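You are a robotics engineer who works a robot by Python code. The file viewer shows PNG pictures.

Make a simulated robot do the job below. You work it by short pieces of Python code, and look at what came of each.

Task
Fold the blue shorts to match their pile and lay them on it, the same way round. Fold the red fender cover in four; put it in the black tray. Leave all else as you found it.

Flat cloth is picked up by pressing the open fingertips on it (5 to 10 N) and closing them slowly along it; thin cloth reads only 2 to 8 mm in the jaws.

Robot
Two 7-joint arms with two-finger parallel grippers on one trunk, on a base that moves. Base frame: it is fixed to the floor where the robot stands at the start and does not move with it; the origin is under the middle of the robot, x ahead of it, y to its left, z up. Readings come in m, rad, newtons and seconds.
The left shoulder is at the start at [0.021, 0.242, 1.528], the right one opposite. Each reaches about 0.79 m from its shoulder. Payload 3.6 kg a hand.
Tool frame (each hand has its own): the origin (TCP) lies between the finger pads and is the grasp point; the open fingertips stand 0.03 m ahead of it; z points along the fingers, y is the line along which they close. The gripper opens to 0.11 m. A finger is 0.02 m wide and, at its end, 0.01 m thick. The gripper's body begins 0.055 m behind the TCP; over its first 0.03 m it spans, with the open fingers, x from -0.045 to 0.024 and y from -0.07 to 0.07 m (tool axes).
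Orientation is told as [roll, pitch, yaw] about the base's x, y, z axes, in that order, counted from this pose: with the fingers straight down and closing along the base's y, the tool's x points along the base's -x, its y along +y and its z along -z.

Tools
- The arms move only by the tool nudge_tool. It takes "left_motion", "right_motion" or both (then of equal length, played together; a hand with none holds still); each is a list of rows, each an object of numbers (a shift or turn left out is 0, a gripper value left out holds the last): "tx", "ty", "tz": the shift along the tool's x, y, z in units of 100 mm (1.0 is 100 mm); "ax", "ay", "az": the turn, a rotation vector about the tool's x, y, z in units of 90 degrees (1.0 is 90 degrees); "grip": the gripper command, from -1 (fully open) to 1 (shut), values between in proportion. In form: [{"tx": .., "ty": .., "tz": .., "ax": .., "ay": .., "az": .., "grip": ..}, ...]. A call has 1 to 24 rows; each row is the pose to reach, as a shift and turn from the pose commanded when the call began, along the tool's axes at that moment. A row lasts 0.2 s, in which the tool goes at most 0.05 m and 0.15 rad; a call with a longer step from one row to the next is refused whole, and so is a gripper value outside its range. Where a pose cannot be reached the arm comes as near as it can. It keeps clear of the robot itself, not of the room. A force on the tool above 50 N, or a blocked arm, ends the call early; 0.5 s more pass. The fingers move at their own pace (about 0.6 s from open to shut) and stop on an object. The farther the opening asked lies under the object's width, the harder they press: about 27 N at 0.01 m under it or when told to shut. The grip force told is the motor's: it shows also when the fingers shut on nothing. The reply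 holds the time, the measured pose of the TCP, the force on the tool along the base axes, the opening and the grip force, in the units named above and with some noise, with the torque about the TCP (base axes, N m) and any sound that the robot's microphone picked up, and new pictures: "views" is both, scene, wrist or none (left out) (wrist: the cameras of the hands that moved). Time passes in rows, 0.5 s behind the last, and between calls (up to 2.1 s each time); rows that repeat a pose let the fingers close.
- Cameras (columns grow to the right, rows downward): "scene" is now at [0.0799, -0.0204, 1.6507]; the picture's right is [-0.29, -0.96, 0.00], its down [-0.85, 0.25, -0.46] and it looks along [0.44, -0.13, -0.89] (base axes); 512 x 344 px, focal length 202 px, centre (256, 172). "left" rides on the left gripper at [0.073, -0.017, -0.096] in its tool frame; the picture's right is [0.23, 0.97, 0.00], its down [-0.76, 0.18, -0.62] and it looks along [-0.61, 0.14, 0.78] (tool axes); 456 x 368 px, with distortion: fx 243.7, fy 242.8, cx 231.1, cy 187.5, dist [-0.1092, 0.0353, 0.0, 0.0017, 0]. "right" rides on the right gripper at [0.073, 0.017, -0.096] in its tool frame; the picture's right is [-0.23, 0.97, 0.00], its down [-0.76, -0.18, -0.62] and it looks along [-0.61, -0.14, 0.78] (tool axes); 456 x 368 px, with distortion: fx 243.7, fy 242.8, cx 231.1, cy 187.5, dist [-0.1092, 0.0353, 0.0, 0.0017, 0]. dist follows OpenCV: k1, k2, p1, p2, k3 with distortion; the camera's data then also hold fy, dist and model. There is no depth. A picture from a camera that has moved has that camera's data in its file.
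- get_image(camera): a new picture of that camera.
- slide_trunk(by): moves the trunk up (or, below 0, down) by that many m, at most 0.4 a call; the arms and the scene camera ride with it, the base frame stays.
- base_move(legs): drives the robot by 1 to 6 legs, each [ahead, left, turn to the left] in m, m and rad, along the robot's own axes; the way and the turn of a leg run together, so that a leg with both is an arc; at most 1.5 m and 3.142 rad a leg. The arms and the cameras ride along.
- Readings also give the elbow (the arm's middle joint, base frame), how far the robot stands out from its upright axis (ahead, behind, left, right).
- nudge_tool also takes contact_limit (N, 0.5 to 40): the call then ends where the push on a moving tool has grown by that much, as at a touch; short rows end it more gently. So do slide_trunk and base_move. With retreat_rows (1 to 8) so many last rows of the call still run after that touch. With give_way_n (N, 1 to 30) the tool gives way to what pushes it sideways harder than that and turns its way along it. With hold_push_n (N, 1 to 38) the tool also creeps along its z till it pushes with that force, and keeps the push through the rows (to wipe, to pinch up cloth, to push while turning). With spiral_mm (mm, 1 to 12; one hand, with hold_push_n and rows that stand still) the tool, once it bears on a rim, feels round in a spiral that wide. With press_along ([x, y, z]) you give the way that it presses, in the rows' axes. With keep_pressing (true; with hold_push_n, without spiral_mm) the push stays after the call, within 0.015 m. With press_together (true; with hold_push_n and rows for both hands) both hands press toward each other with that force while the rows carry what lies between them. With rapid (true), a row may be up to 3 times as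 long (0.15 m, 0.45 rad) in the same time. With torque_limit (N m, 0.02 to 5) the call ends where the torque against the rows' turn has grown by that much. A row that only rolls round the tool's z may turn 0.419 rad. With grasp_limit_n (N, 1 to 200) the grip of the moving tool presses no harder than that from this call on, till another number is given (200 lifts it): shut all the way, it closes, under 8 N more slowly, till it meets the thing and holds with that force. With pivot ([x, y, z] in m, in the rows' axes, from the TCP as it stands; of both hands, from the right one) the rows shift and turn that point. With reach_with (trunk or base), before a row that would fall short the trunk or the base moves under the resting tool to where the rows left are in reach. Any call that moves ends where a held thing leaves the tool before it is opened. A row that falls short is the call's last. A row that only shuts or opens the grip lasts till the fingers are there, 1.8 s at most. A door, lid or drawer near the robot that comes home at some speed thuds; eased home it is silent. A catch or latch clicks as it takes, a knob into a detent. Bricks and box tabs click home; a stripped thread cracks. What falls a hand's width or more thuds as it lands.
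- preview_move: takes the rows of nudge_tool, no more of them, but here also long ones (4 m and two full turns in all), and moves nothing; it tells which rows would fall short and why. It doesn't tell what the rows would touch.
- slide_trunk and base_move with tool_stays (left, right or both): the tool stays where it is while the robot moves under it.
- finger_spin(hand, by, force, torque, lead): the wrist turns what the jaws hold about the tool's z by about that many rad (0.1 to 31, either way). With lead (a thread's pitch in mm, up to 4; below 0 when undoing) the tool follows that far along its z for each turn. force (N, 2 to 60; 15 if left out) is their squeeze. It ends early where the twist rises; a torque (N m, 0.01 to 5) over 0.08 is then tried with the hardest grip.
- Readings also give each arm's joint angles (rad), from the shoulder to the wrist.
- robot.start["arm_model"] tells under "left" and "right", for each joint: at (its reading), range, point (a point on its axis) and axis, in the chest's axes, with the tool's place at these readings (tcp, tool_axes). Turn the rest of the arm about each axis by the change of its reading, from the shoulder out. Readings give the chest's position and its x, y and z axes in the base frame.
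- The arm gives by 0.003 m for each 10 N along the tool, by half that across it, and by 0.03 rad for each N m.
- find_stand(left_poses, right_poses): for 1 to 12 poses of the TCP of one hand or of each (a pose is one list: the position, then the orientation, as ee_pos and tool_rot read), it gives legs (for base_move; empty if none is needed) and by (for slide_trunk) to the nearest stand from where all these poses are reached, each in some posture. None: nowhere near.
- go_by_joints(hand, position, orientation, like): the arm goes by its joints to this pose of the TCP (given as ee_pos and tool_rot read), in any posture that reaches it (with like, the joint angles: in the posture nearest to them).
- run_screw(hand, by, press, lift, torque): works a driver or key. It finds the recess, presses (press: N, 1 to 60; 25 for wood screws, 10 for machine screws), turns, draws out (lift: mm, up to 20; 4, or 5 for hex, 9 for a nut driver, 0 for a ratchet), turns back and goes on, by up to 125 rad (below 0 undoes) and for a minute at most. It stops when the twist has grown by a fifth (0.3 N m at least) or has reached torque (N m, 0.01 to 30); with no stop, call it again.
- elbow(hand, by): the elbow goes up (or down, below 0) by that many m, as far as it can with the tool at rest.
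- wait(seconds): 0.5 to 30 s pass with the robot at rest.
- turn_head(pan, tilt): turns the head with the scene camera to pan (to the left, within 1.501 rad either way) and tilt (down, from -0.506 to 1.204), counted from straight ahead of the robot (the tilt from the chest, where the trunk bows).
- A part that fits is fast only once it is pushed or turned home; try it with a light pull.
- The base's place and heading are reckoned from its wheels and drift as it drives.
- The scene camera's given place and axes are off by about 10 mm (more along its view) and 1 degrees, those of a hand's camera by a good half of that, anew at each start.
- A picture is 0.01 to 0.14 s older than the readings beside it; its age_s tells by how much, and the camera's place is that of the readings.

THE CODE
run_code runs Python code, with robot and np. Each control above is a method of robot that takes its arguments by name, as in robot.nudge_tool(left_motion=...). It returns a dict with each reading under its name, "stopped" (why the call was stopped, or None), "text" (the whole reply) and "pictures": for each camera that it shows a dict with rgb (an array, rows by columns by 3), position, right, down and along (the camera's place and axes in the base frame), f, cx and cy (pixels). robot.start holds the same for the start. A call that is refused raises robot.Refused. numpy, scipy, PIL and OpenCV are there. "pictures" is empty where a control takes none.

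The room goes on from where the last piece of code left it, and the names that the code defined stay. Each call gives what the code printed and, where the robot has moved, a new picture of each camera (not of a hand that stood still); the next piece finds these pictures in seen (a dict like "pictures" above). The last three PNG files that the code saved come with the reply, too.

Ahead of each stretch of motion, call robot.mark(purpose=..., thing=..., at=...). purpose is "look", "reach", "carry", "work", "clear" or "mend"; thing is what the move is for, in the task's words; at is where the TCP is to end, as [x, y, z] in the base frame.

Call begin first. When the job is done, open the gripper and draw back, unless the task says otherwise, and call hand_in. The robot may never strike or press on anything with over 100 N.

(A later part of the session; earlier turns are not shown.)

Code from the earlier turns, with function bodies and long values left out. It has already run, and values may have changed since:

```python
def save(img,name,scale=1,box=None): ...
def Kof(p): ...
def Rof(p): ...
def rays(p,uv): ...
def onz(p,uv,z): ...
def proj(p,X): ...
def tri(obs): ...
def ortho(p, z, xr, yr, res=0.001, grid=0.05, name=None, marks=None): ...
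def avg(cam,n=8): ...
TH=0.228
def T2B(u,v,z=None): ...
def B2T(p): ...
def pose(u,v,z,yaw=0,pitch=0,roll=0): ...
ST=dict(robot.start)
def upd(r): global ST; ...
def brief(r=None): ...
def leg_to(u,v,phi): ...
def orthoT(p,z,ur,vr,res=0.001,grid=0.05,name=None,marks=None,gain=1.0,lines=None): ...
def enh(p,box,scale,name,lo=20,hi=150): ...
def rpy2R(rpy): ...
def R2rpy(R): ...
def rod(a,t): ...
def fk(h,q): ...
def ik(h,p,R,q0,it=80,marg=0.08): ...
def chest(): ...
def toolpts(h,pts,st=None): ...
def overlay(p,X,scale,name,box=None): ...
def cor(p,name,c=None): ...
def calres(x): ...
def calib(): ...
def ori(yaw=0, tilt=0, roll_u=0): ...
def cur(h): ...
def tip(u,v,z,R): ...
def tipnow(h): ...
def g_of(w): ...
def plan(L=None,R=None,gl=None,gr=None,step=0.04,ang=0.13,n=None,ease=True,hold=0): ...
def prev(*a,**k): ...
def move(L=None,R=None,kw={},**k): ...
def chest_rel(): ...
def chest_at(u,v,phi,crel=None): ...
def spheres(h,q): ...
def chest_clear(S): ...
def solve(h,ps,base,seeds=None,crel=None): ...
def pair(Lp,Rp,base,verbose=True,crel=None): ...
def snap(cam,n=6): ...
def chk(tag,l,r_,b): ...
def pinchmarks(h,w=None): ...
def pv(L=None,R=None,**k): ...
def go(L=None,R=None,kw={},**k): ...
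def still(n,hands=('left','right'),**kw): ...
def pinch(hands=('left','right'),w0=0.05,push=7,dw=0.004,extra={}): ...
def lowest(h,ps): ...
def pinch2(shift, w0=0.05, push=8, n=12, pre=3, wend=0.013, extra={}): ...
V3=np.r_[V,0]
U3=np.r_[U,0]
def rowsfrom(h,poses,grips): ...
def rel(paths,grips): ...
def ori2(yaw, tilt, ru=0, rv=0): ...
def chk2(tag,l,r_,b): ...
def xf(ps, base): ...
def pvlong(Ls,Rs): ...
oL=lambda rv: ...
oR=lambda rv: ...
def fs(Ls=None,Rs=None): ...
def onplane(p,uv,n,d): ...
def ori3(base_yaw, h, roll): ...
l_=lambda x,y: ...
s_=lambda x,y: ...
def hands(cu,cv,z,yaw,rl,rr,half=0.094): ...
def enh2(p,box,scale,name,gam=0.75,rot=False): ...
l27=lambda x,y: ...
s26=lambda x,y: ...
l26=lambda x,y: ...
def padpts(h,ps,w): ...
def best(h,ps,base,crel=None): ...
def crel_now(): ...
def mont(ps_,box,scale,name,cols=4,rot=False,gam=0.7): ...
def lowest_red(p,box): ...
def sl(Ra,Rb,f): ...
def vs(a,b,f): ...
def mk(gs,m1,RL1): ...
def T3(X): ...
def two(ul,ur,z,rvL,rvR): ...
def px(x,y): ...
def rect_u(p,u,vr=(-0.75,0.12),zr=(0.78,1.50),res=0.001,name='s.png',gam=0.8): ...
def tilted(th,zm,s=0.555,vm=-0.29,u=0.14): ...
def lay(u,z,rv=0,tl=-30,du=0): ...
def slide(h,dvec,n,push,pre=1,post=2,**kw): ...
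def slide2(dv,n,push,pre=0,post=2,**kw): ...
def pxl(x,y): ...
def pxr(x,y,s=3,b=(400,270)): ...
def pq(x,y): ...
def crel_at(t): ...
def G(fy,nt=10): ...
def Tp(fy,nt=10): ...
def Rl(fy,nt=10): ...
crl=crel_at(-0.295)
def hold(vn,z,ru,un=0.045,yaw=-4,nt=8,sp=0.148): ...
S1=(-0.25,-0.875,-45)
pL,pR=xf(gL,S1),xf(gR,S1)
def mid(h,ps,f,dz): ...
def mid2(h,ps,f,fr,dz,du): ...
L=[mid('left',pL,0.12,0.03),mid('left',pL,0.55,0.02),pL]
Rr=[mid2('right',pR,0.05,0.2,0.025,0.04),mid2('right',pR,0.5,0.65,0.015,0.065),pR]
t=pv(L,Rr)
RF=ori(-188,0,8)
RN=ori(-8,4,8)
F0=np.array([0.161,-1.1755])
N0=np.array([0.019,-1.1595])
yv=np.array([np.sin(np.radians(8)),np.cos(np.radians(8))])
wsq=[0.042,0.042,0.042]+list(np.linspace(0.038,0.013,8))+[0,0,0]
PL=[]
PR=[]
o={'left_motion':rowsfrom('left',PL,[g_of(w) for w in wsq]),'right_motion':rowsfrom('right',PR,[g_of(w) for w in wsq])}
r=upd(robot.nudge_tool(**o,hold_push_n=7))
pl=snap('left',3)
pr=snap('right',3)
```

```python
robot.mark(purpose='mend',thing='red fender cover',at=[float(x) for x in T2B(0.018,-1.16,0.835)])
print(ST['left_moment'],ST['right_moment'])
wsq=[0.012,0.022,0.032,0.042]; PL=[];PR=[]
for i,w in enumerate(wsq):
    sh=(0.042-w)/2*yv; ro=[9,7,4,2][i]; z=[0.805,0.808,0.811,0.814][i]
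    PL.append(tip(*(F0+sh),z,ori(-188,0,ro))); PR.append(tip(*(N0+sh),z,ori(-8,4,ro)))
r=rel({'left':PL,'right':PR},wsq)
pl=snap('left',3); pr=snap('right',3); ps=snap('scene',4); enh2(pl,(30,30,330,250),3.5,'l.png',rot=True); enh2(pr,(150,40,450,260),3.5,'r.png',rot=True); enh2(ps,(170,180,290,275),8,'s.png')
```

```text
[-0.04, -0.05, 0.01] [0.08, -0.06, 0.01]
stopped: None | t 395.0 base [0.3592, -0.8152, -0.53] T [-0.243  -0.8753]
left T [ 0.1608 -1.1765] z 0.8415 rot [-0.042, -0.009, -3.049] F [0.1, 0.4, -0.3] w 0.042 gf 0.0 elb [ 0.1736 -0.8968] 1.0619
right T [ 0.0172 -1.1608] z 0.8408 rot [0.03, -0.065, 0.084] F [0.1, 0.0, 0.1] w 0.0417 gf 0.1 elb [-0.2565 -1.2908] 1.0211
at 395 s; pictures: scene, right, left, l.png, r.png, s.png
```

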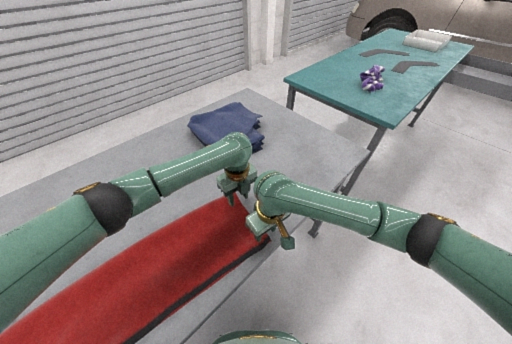

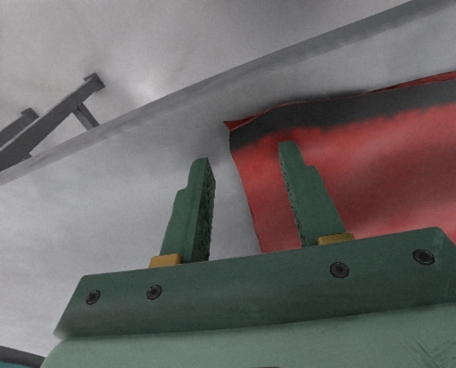

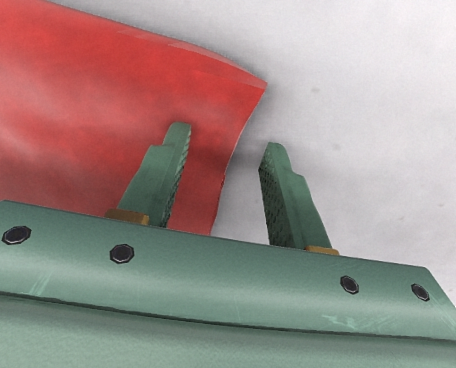

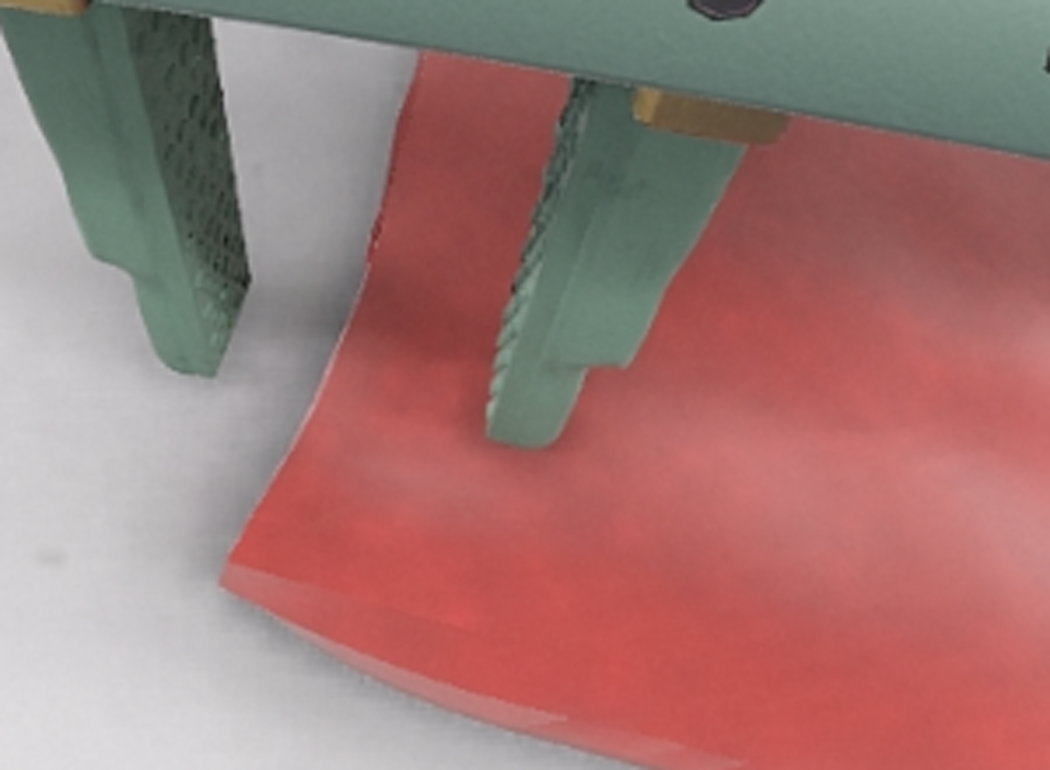

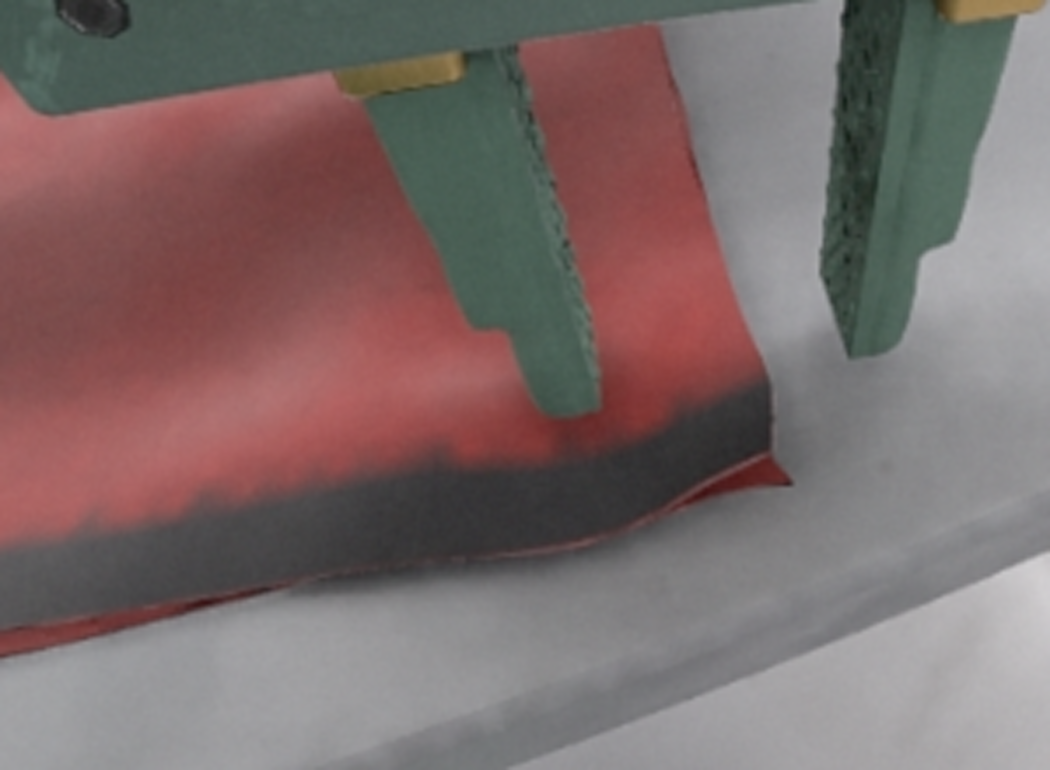

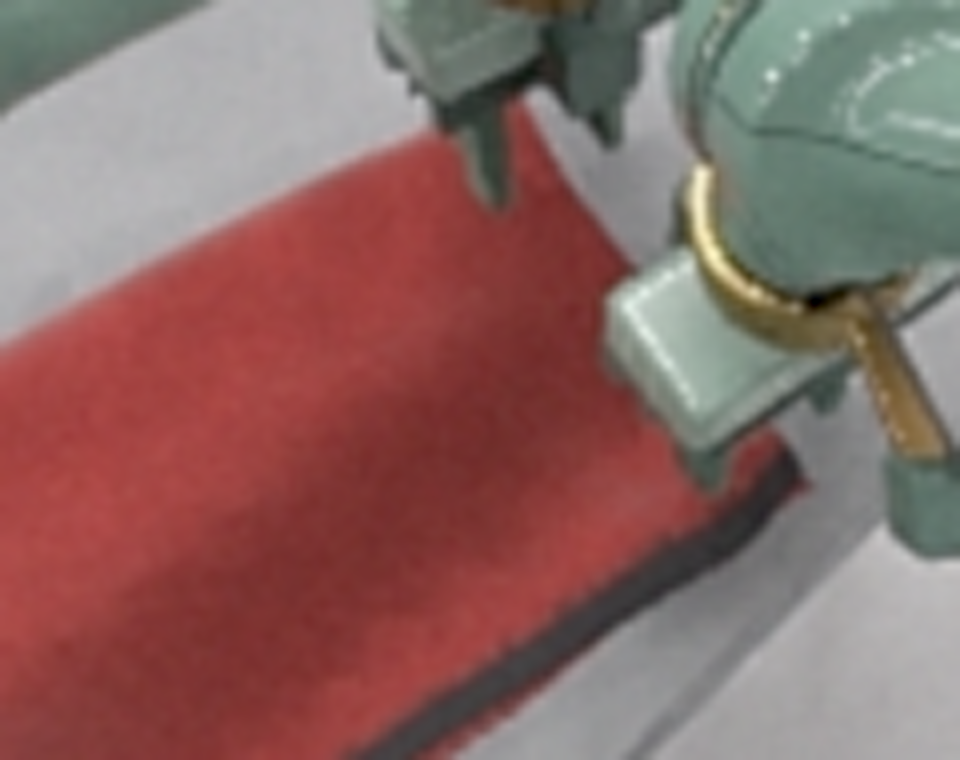

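```python
def pq(x,y): return (450-x/3.5-0.5,260-y/3.5-0.5)
eR=B2T(onz(pr,[pq(792,484),pq(765,362),pq(722,255),pq(700,180)],0.803)); print(np.round(eR,4).tolist())
def pq(x,y): return (330-x/3.5-0.5,250-y/3.5-0.5)
eLf=B2T(onz(pl,[pq(222,585),pq(300,430),pq(340,345),pq(370,260)],0.805)); print(np.round(eLf,4).tolist())
r=upd(robot.wait(seconds=0.5)); M0={h:np.array(ST[h+'_moment']) for h in ('left','right')}; F00={h:np.array(ST[h+'_ft_force']) for h in M0}; print(M0,F00)
```

```text
[[-0.0078, -1.1632], [0.0165, -1.1678], [0.0443, -1.1692], [0.0672, -1.172]]
[[0.1961, -1.1899], [0.1707, -1.1819], [0.1542, -1.1772], [0.1355, -1.1736]]
{'left': array([-0.06,  0.01,  0.01]), 'right': array([0.01, 0.02, 0.01])} {'left': array([ 0. ,  0.5, -0.3]), 'right': array([ 0. , -0.1,  0.1])}
at 396 s; pictures: scene
```

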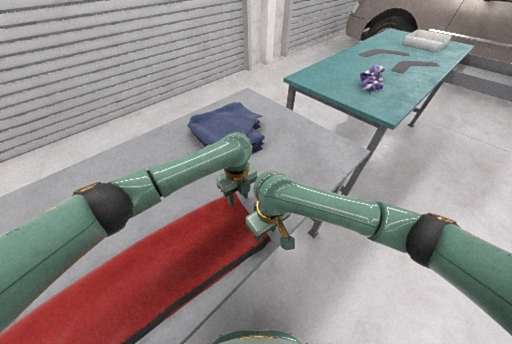

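```python
F0=np.array([0.162,-1.162]); N0=np.array([0.020,-1.148]); W0=0.046
r=go([tip(*F0,0.813,ori(-188,0,3)),tip(*F0,0.806,ori(-188,0,3))],[tip(*N0,0.813,ori(-8,2,3)),tip(*N0,0.806,ori(-8,2,3))],gl=W0,gr=W0,n=3,ease=False)
r=still(6,hold_push_n=8,keep_pressing=True)
def share():
    for h in ('left','right'):
        F=np.array(ST[h+'_ft_force'])-F00[h]; M=np.array(ST[h+'_moment'])-M0[h]; p,R=cur(h)
        # contact 0.03 under the TCP: take out the part of the sideways force
        Mc=M-np.cross(0.03*R[:,2],F); off=np.cross([0,0,1.],Mc)/F[2]
        print(h,'Fz %.1f'%F[2],'load offset u %.4f v %.4f'%(off@U3,off@V3),np.round(tipnow(h),4))
share()
pl=snap('left',3); pr=snap('right',3); enh2(pl,(130,50,330,250),4.5,'l.png',rot=True); enh2(pr,(150,60,350,260),4.5,'r.png',rot=True)
```

```text
stopped: None | t 396.6 base [0.3592, -0.8153, -0.53] T [-0.243  -0.8754]
left T [ 0.1626 -1.163 ] z 0.8362 rot [-0.049, -0.009, -3.054] F [0.3, 0.2, -0.5] w 0.0462 gf 0.1 elb [ 0.1787 -0.8847] 1.0583
right T [ 0.0187 -1.1487] z 0.8363 rot [0.049, -0.025, 0.09] F [0.0, -0.2, 0.1] w 0.0456 gf 0.0 elb [-0.2469 -1.2847] 1.0201
["left joints allow a turn about the tool's z of: [1.92, -3.84]", "right joints allow a turn about the tool's z of: [1.745, -4.189]"]
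stopped: None | t 397.9 base [0.3592, -0.8152, -0.53] T [-0.243  -0.8753]
left T [ 0.1621 -1.163 ] z 0.8302 rot [-0.042, -0.003, -3.054] F [0.7, 1.9, 9.2] w 0.0459 gf 0.1 elb [ 0.1766 -0.8843] 1.0559
right T [ 0.0191 -1.1484] z 0.8314 rot [0.047, -0.025, 0.09] F [-1.1, -1.6, 8.8] w 0.0456 gf 0.1 elb [-0.2474 -1.2826] 1.0181
left Fz 9.5 load offset u 0.0051 v -0.0156 [ 0.1622 -1.1618  0.8002]
right Fz 8.7 load offset u -0.0135 v 0.0093 [ 0.0201 -1.1471  0.8014]
at 398 s; pictures: scene, right, left, l.png, r.png
```

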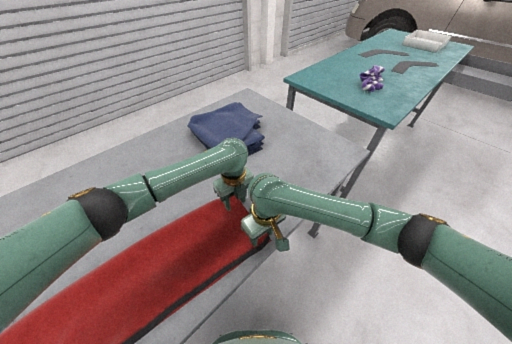

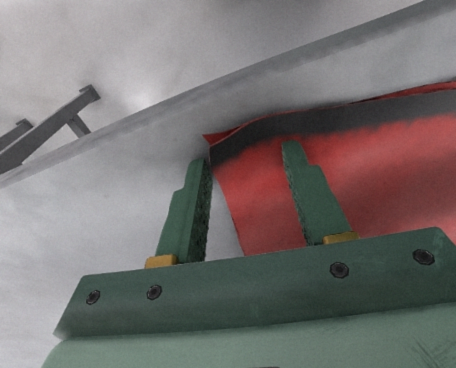

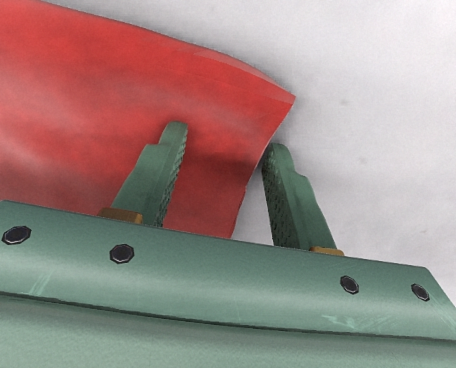

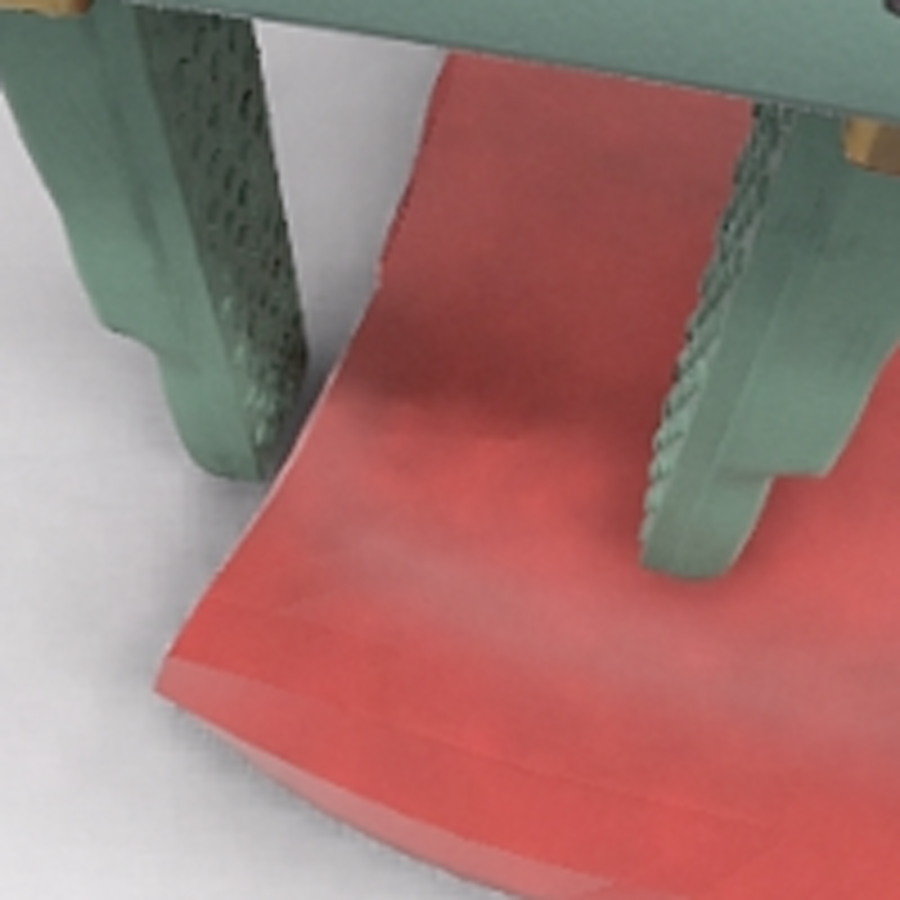

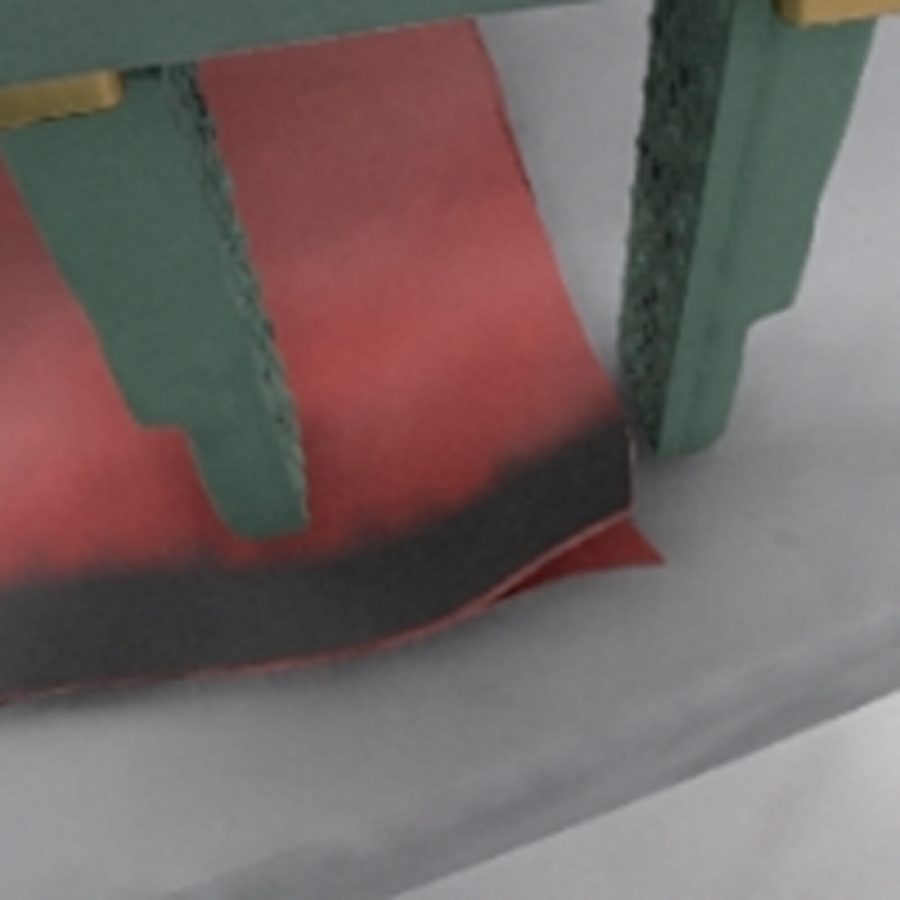

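```python
wsq=list(np.linspace(0.042,0.013,8))+[0,0,0]
PL=[];PR=[]; tl_=tipnow('left'); tr_=tipnow('right')
for i,w in enumerate(wsq):
    we=max(w,0.013); f=(W0-we)/(W0-0.013); sh=(W0-we)/2*yv
    PL.append(tip(*(tl_[:2]+sh),tl_[2],ori(-188,0,2.4+1.8*f**2))); PR.append(tip(*(tr_[:2]+sh),tr_[2],ori(-8,2,2.8+2.0*f**2)))
o={'left_motion':rowsfrom('left',PL,[g_of(w) for w in wsq]),'right_motion':rowsfrom('right',PR,[g_of(w) for w in wsq])}
r=upd(robot.nudge_tool(**o,hold_push_n=7)); brief(r); print(tipnow('left'),tipnow('right'))
pl=snap('left',3); pr=snap('right',3); enh2(pl,(130,50,330,250),4.5,'l.png',rot=True); enh2(pr,(150,60,350,260),4.5,'r.png',rot=True,gam=0.6)
```

```text
stopped: None | t 405.1 base [0.3592, -0.8152, -0.53] T [-0.243  -0.8753]
left T [ 0.1643 -1.1489] z 0.8307 rot [-0.08, -0.012, -3.051] F [0.5, -0.8, 7.0] w 0.0054 gf 5.5 elb [ 0.1825 -0.8772] 1.056
right T [ 0.0213 -1.1339] z 0.8322 rot [0.087, -0.024, 0.084] F [0.9, -1.6, 6.3] w 0.0054 gf 6.1 elb [-0.2442 -1.2782] 1.0151
[ 0.1642 -1.1465  0.8008] [ 0.0223 -1.1314  0.8023]
at 405 s; pictures: scene, right, left, l.png, r.png
```

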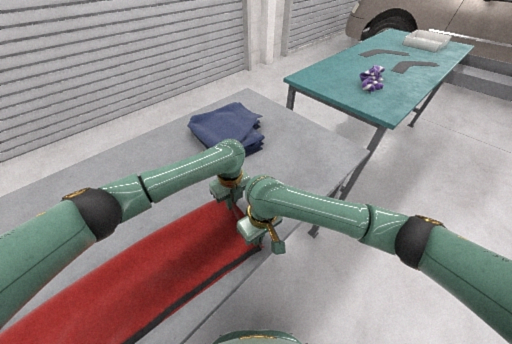

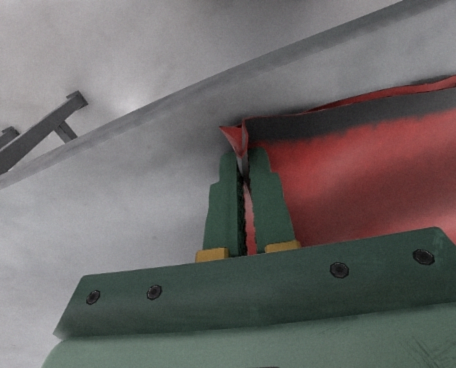

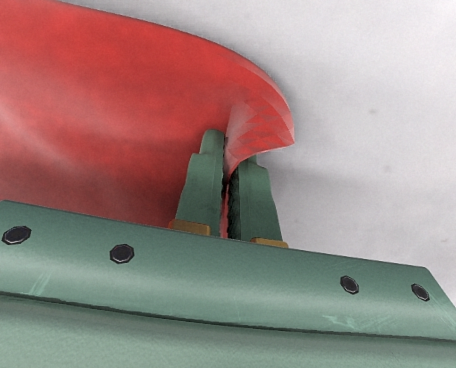

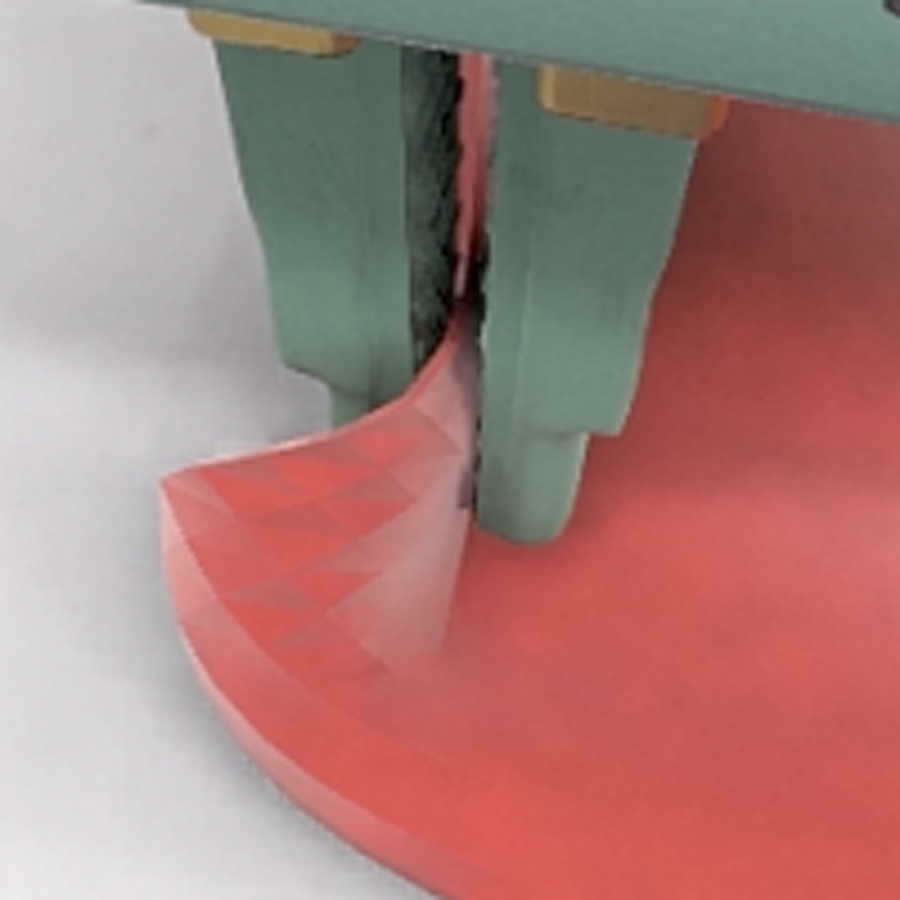

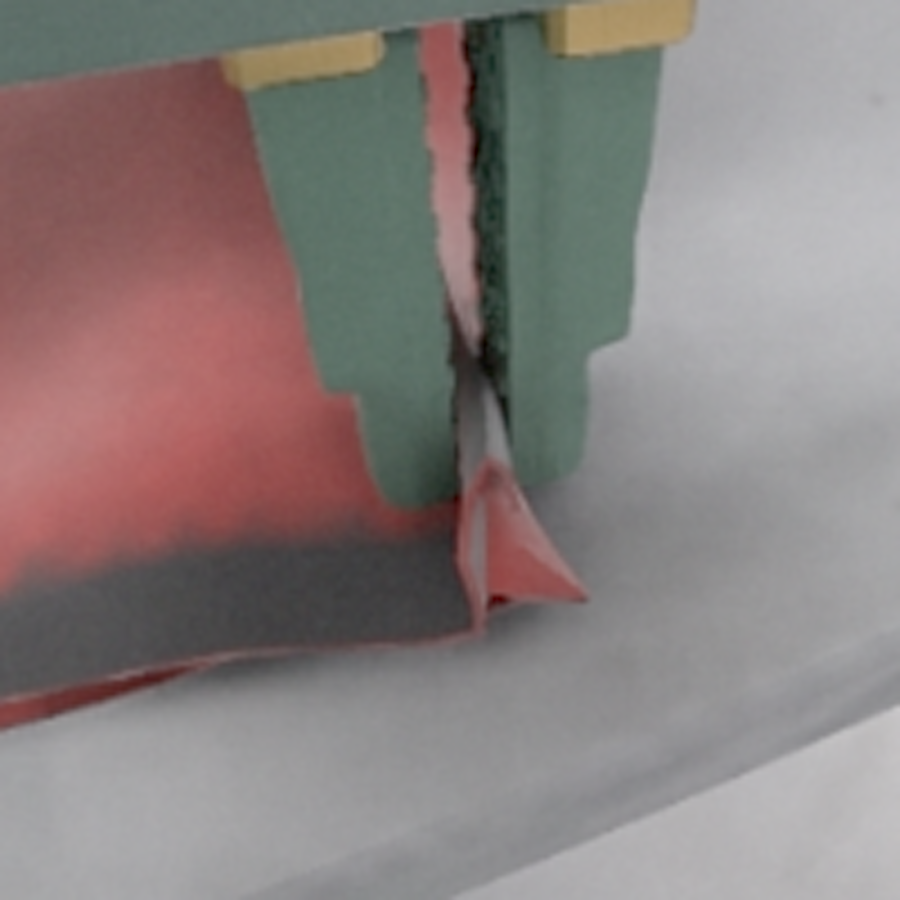

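```python
def hold(vn,z,ru,un=0.045,yaw=-4,nt=3,sp=0.141):
    d=np.array([np.cos(np.radians(yaw)),np.sin(np.radians(yaw))])*sp
    return tip(un+d[0],vn+d[1],z-0.001,ori(yaw-180,0,ru)),tip(un,vn,z,ori(yaw,nt,ru))
W=[hold(-1.127,0.825,4,0.023,-6.5,2,0.142),hold(-1.09,0.90,1,0.035,-6,3),hold(-1.045,0.99,-2,0.05,-5,5),hold(-1.005,1.086,-5,0.062,-4,6)]
L=[w[0] for w in W];Rr=[w[1] for w in W]
t=pv(L,Rr,step=0.025); print(t)
if 'every row' in t:
    robot.mark(purpose='work',thing='red fender cover',at=[float(x) for x in T2B(0.075,-0.66,0.84)])
    r=go(L,Rr,step=0.025)
    ps=snap('scene',3); pl=snap('left',3); pr=snap('right',3); enh2(ps,(0,60,400,344),3,'s.png'); enh2(pl,(0,0,456,270),2.5,'l.png',rot=True); enh2(pr,(0,0,456,270),2.5,'r.png',rot=True,gam=0.6)
```

```text
every row is in reach
stopped: None | t 408.6 base [0.3592, -0.8152, -0.53] T [-0.243  -0.8753]
left T [ 0.2038 -1.011 ] z 1.1116 rot [0.087, 0.002, -2.988] F [-0.3, -0.2, -0.5] w 0.0036 gf 27.0 elb [ 0.277  -0.7268] 1.217
right T [ 0.0599 -1.0027] z 1.1123 rot [-0.084, -0.112, 0.169] F [0.7, -0.3, -0.9] w 0.0051 gf 5.0 elb [-0.092  -1.2366] 1.2441
["left joints allow a turn about the tool's z of: [2.967, -4.189]", "right joints allow a turn about the tool's z of: [1.92, -5.411]"]
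at 409 s; pictures: scene, right, left, s.png, l.png, r.png
```

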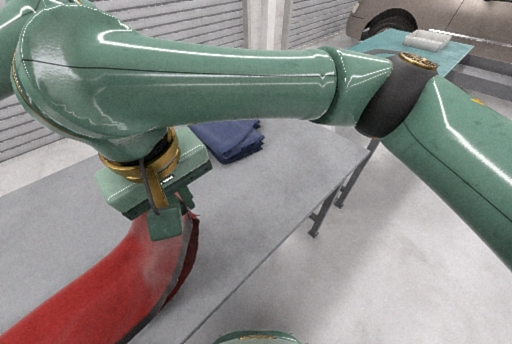

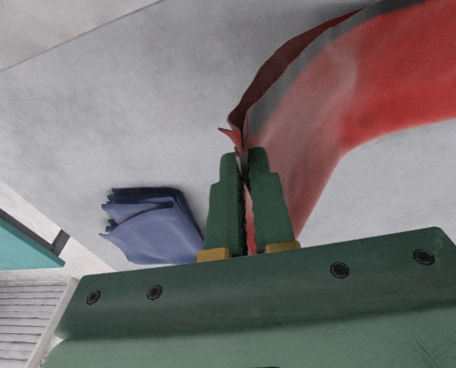

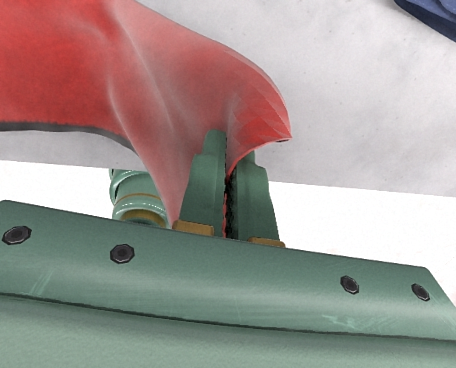

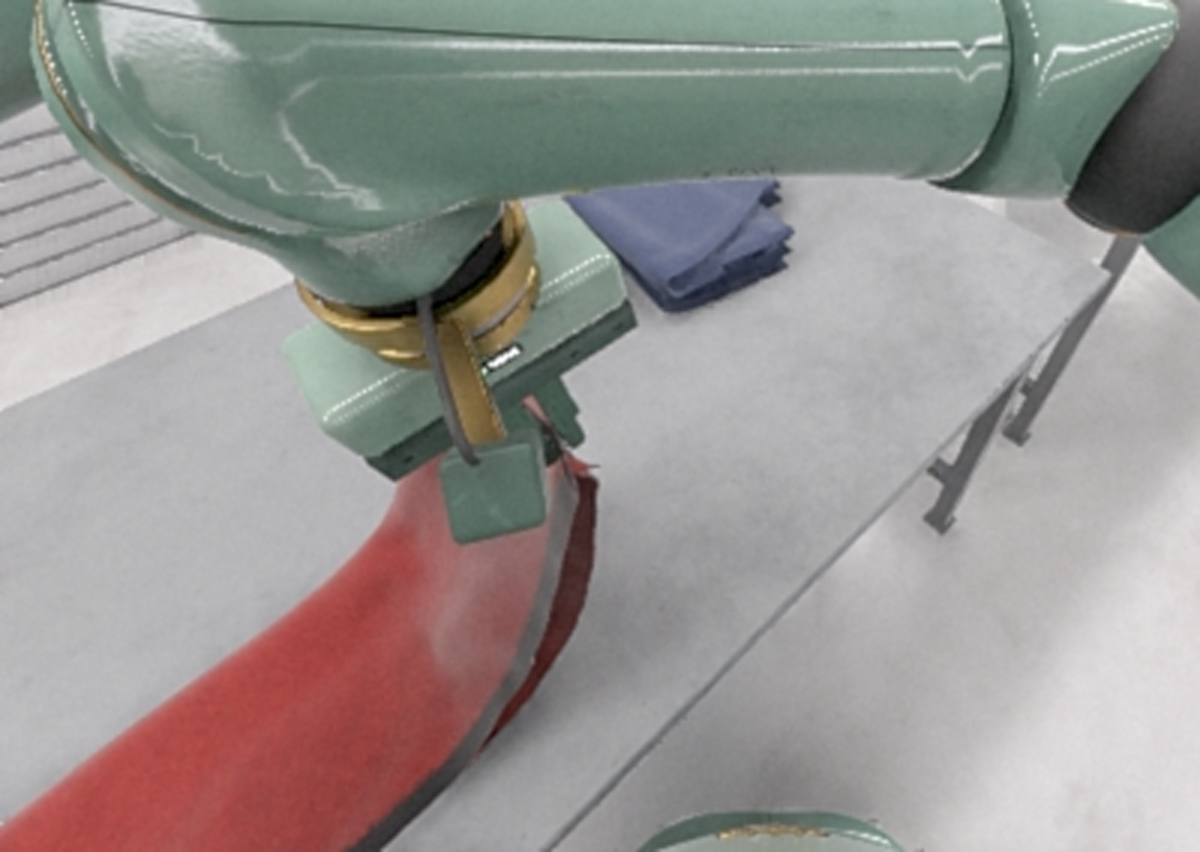

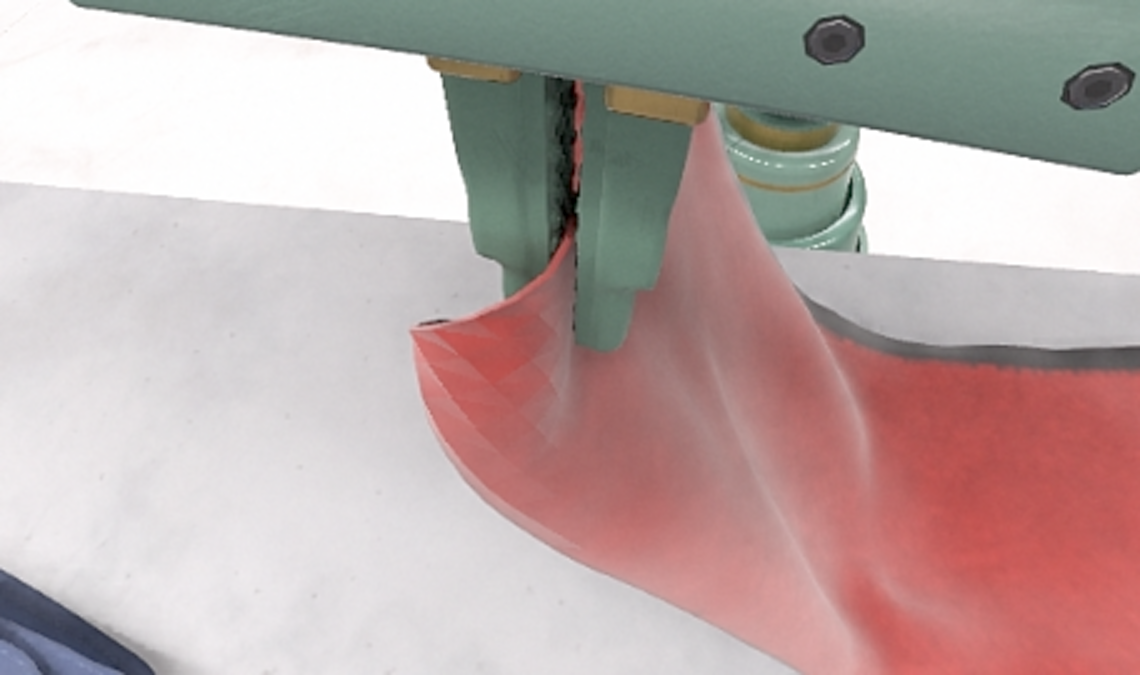

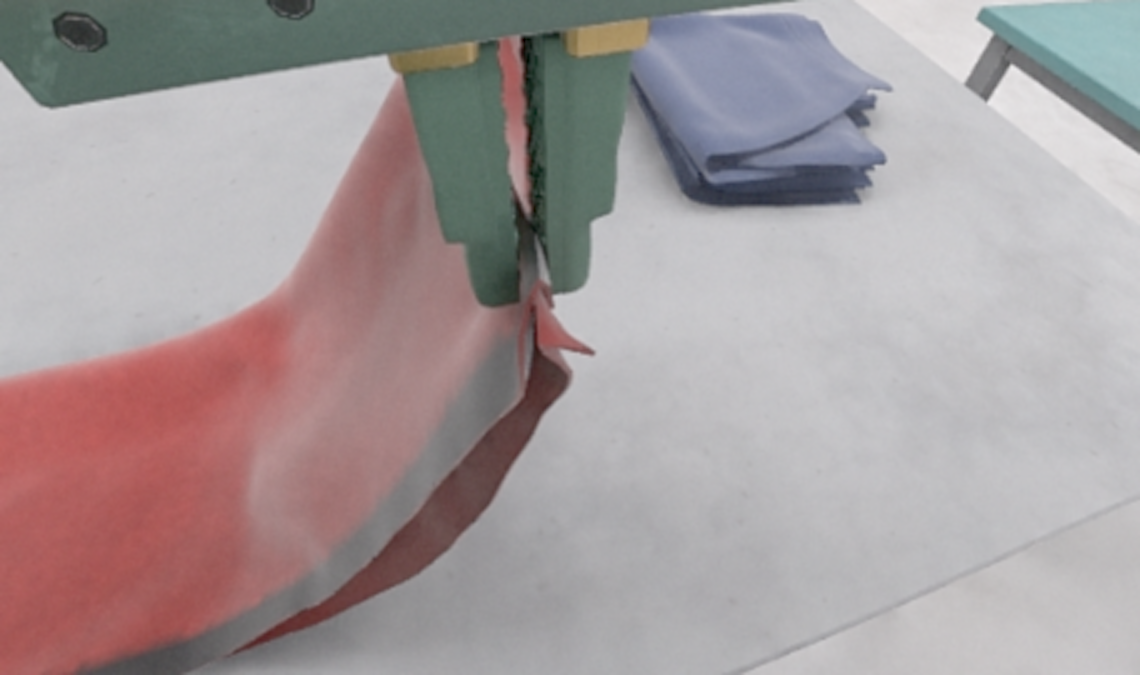

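```python
r=upd(robot.turn_head(pan=0.7,tilt=0.95)); ps=snap('scene',4); save(ps['rgb'],'s0.png',2); orthoT(ps,0.803,(-0.08,0.4),(-1.15,-0.35),res=0.001,name='s.png')
```

```text
at 410 s; pictures: scene, s0.png, s.png
```

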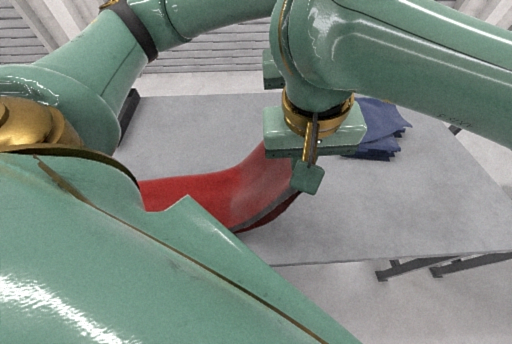

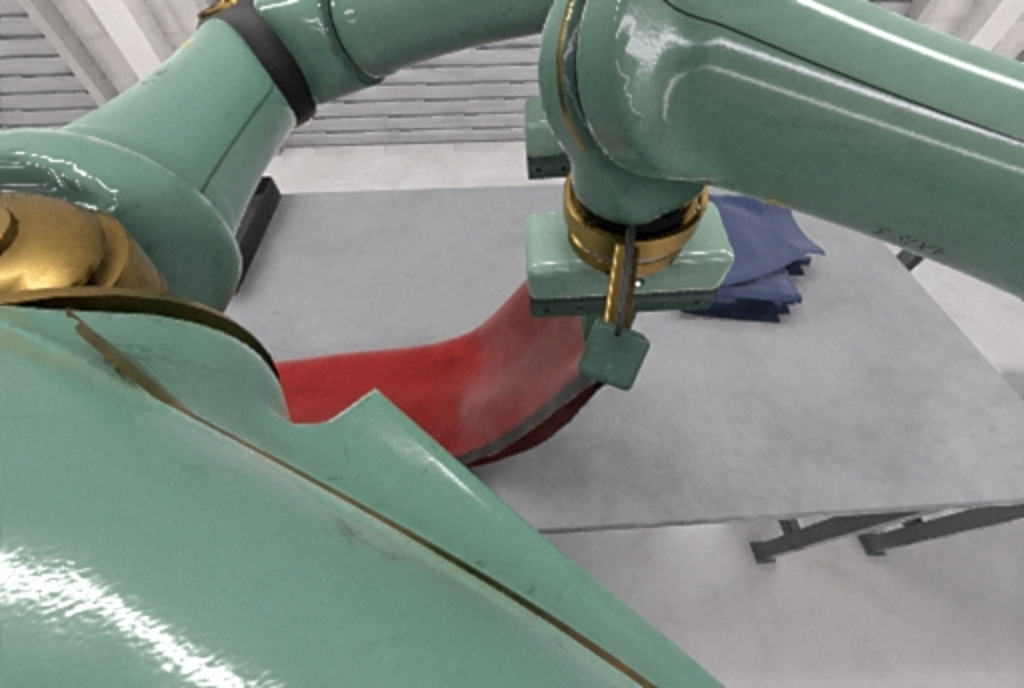

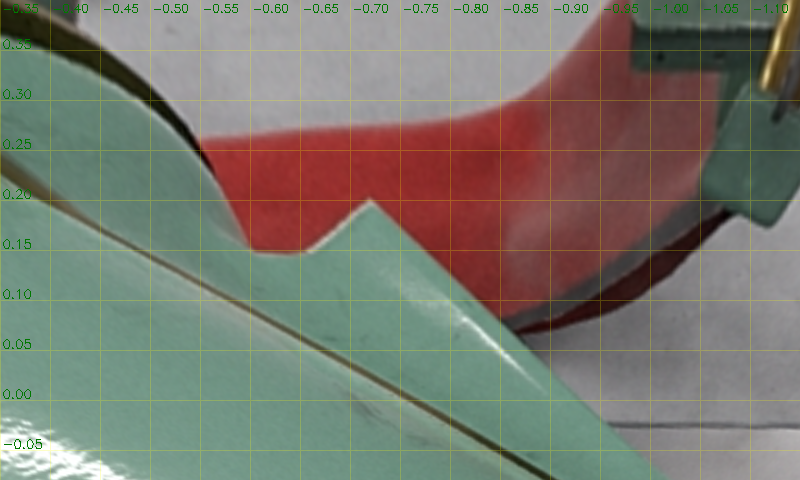

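```python
for ub,ph in ((-0.243,-43.4),(-0.22,-45),(-0.21,-50)):
  for vb in (-0.47,-0.44,-0.41):
    a=pair(*hold(-0.845,1.086,-5,0.062,-4,6),(ub,vb,ph),crel=crl,verbose=False)
    b=[pair(*hold(-0.575,0.822,ru,0.075,-1,4),(ub,vb,ph),crel=crl,verbose=False) for ru in (-15,-25,-35)]
    print(ub,ph,vb,'top',a and round(a[0],2),'rel',[x and round(x[0],2) for x in b])
```

```text
-0.243 -43.4 -0.47 top 1.65 rel [np.float64(-0.01), None, None]
-0.243 -43.4 -0.44 top 1.13 rel [np.float64(0.47), None, None]
-0.243 -43.4 -0.41 top None rel [np.float64(0.74), np.float64(0.38), None]
-0.22 -45 -0.47 top 1.83 rel [np.float64(0.27), None, None]
-0.22 -45 -0.44 top 1.38 rel [np.float64(0.54), np.float64(0.1), None]
-0.22 -45 -0.41 top 0.72 rel [np.float64(0.83), np.float64(0.45), np.float64(-0.08)]
-0.21 -50 -0.47 top 2.0 rel [None, None, None]
-0.21 -50 -0.44 top 1.94 rel [np.float64(0.36), None, None]
-0.21 -50 -0.41 top 1.48 rel [np.float64(0.6), np.float64(0.27), None]
at 410 s; pictures: none, as the robot has not moved
```

```python
for ub,ph in ((-0.25,-35),(-0.28,-35),(-0.25,-25),(-0.29,-25),(-0.30,-15)):
  for vb in (-0.58,-0.54,-0.50,-0.46,-0.42):
    a=pair(*hold(-0.83,1.086,-5,0.062,-4,6),(ub,vb,ph),crel=crl,verbose=False)
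    b=[pair(*hold(-0.575,0.822,ru,0.075,-1,2),(ub,vb,ph),crel=crl,verbose=False) for ru in (-15,-25)]
    if a and b[0]: print(ub,ph,vb,'top',a and round(float(a[0]),2),'rel',[x and round(float(x[0]),2) for x in b])
```

```text
-0.25 -35 -0.5 top 1.38 rel [0.29, None]
-0.25 -35 -0.46 top 0.64 rel [0.67, 0.29]
-0.25 -25 -0.54 top 0.35 rel [0.44, None]
-0.29 -25 -0.54 top 0.3 rel [0.25, None]
at 410 s; pictures: none, as the robot has not moved
```

```python
pair(*hold(-0.785,1.086,-5,0.066,-4,6),(-0.238,-0.385,-43.4),crel=crl); pair(*hold(-0.575,0.822,-25,0.075,-1,2),(-0.238,-0.385,-43.4),crel=crl)
ph=ST['robot x, y, heading'][2]-TH
r=upd(robot.base_move(legs=[leg_to(-0.238,-0.655,ph)])); brief(r); print(tipnow('left'),tipnow('right'))
if not r['stopped']:
    dv=tipnow('right')[1]+0.785
    r=upd(robot.base_move(legs=[leg_to(-0.238,-0.385+min(dv,0.01),ph)],tool_stays='both')); brief(r); print(tipnow('left'),tipnow('right'))
    print([l for l in r['text'].split('\n') if 'short' in l or 'keep' in l])
r=upd(robot.turn_head(pan=0.25,tilt=0.95))
ps=snap('scene',4); pl=snap('left',3); pr=snap('right',3); orthoT(ps,0.803,(-0.08,0.4),(-1.05,-0.35),res=0.0008,name='s.png'); enh2(pl,(0,0,456,270),2.5,'l.png',rot=True); enh2(pr,(0,0,456,270),2.5,'r.png',rot=True,gam=0.6)
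```

```text
(-0.238, -0.385, -43.4) score 1.23 arms 0.060 | L cc 0.062 jm 0.37 tz 0.39 [ 1.7 -0.  -1.4  0.8  2.1 -2.1 -1. ] | R cc 0.117 jm 0.64 tz 0.40 [ 1.8  0.4 -1.5  1.7  2.2 -2.   1.2]
(-0.238, -0.385, -43.4) score 0.64 arms 0.053 | L cc 0.161 jm 0.62 tz 0.18 [ 1.   0.9 -1.4  1.9  1.2 -1.1 -1. ] | R cc 0.019 jm 0.19 tz 0.18 [ 0.9 -0.2 -1.6  1.4  1.5 -2.5  1.8]
stopped: None | t 412.5 base [0.3145, -0.5926, -0.528] T [-0.2362 -0.6484]
left T [ 0.2128 -0.7876] z 1.1114 rot [0.087, 0.004, -2.988] F [-0.2, -0.2, -0.2] w 0.0036 gf 26.4 elb [ 0.2857 -0.502 ] 1.2171
right T [ 0.0687 -0.7792] z 1.1126 rot [-0.084, -0.112, 0.168] F [0.5, -0.2, -0.8] w 0.0051 gf 4.6 elb [-0.0828 -1.013 ] 1.245
[ 0.2127 -0.7902  1.0815] [ 0.0719 -0.7819  1.0829]
stopped: None | t 418.8 base [0.2546, -0.3342, -0.532] T [-0.2362 -0.3831]
left T [ 0.211  -0.7861] z 1.1111 rot [0.092, 0.005, -2.989] F [-0.3, 0.4, -0.2] w 0.0036 gf 26.7 elb [ 0.1709 -0.4886] 1.235
right T [ 0.0671 -0.7785] z 1.1124 rot [-0.085, -0.111, 0.166] F [0.5, -0.1, -0.7] w 0.0051 gf 5.2 elb [-0.2016 -0.8642] 1.193
[ 0.2109 -0.7889  1.0812] [ 0.0702 -0.7812  1.0827]
[]
at 420 s; pictures: scene, right, left, s.png, l.png, r.png
```

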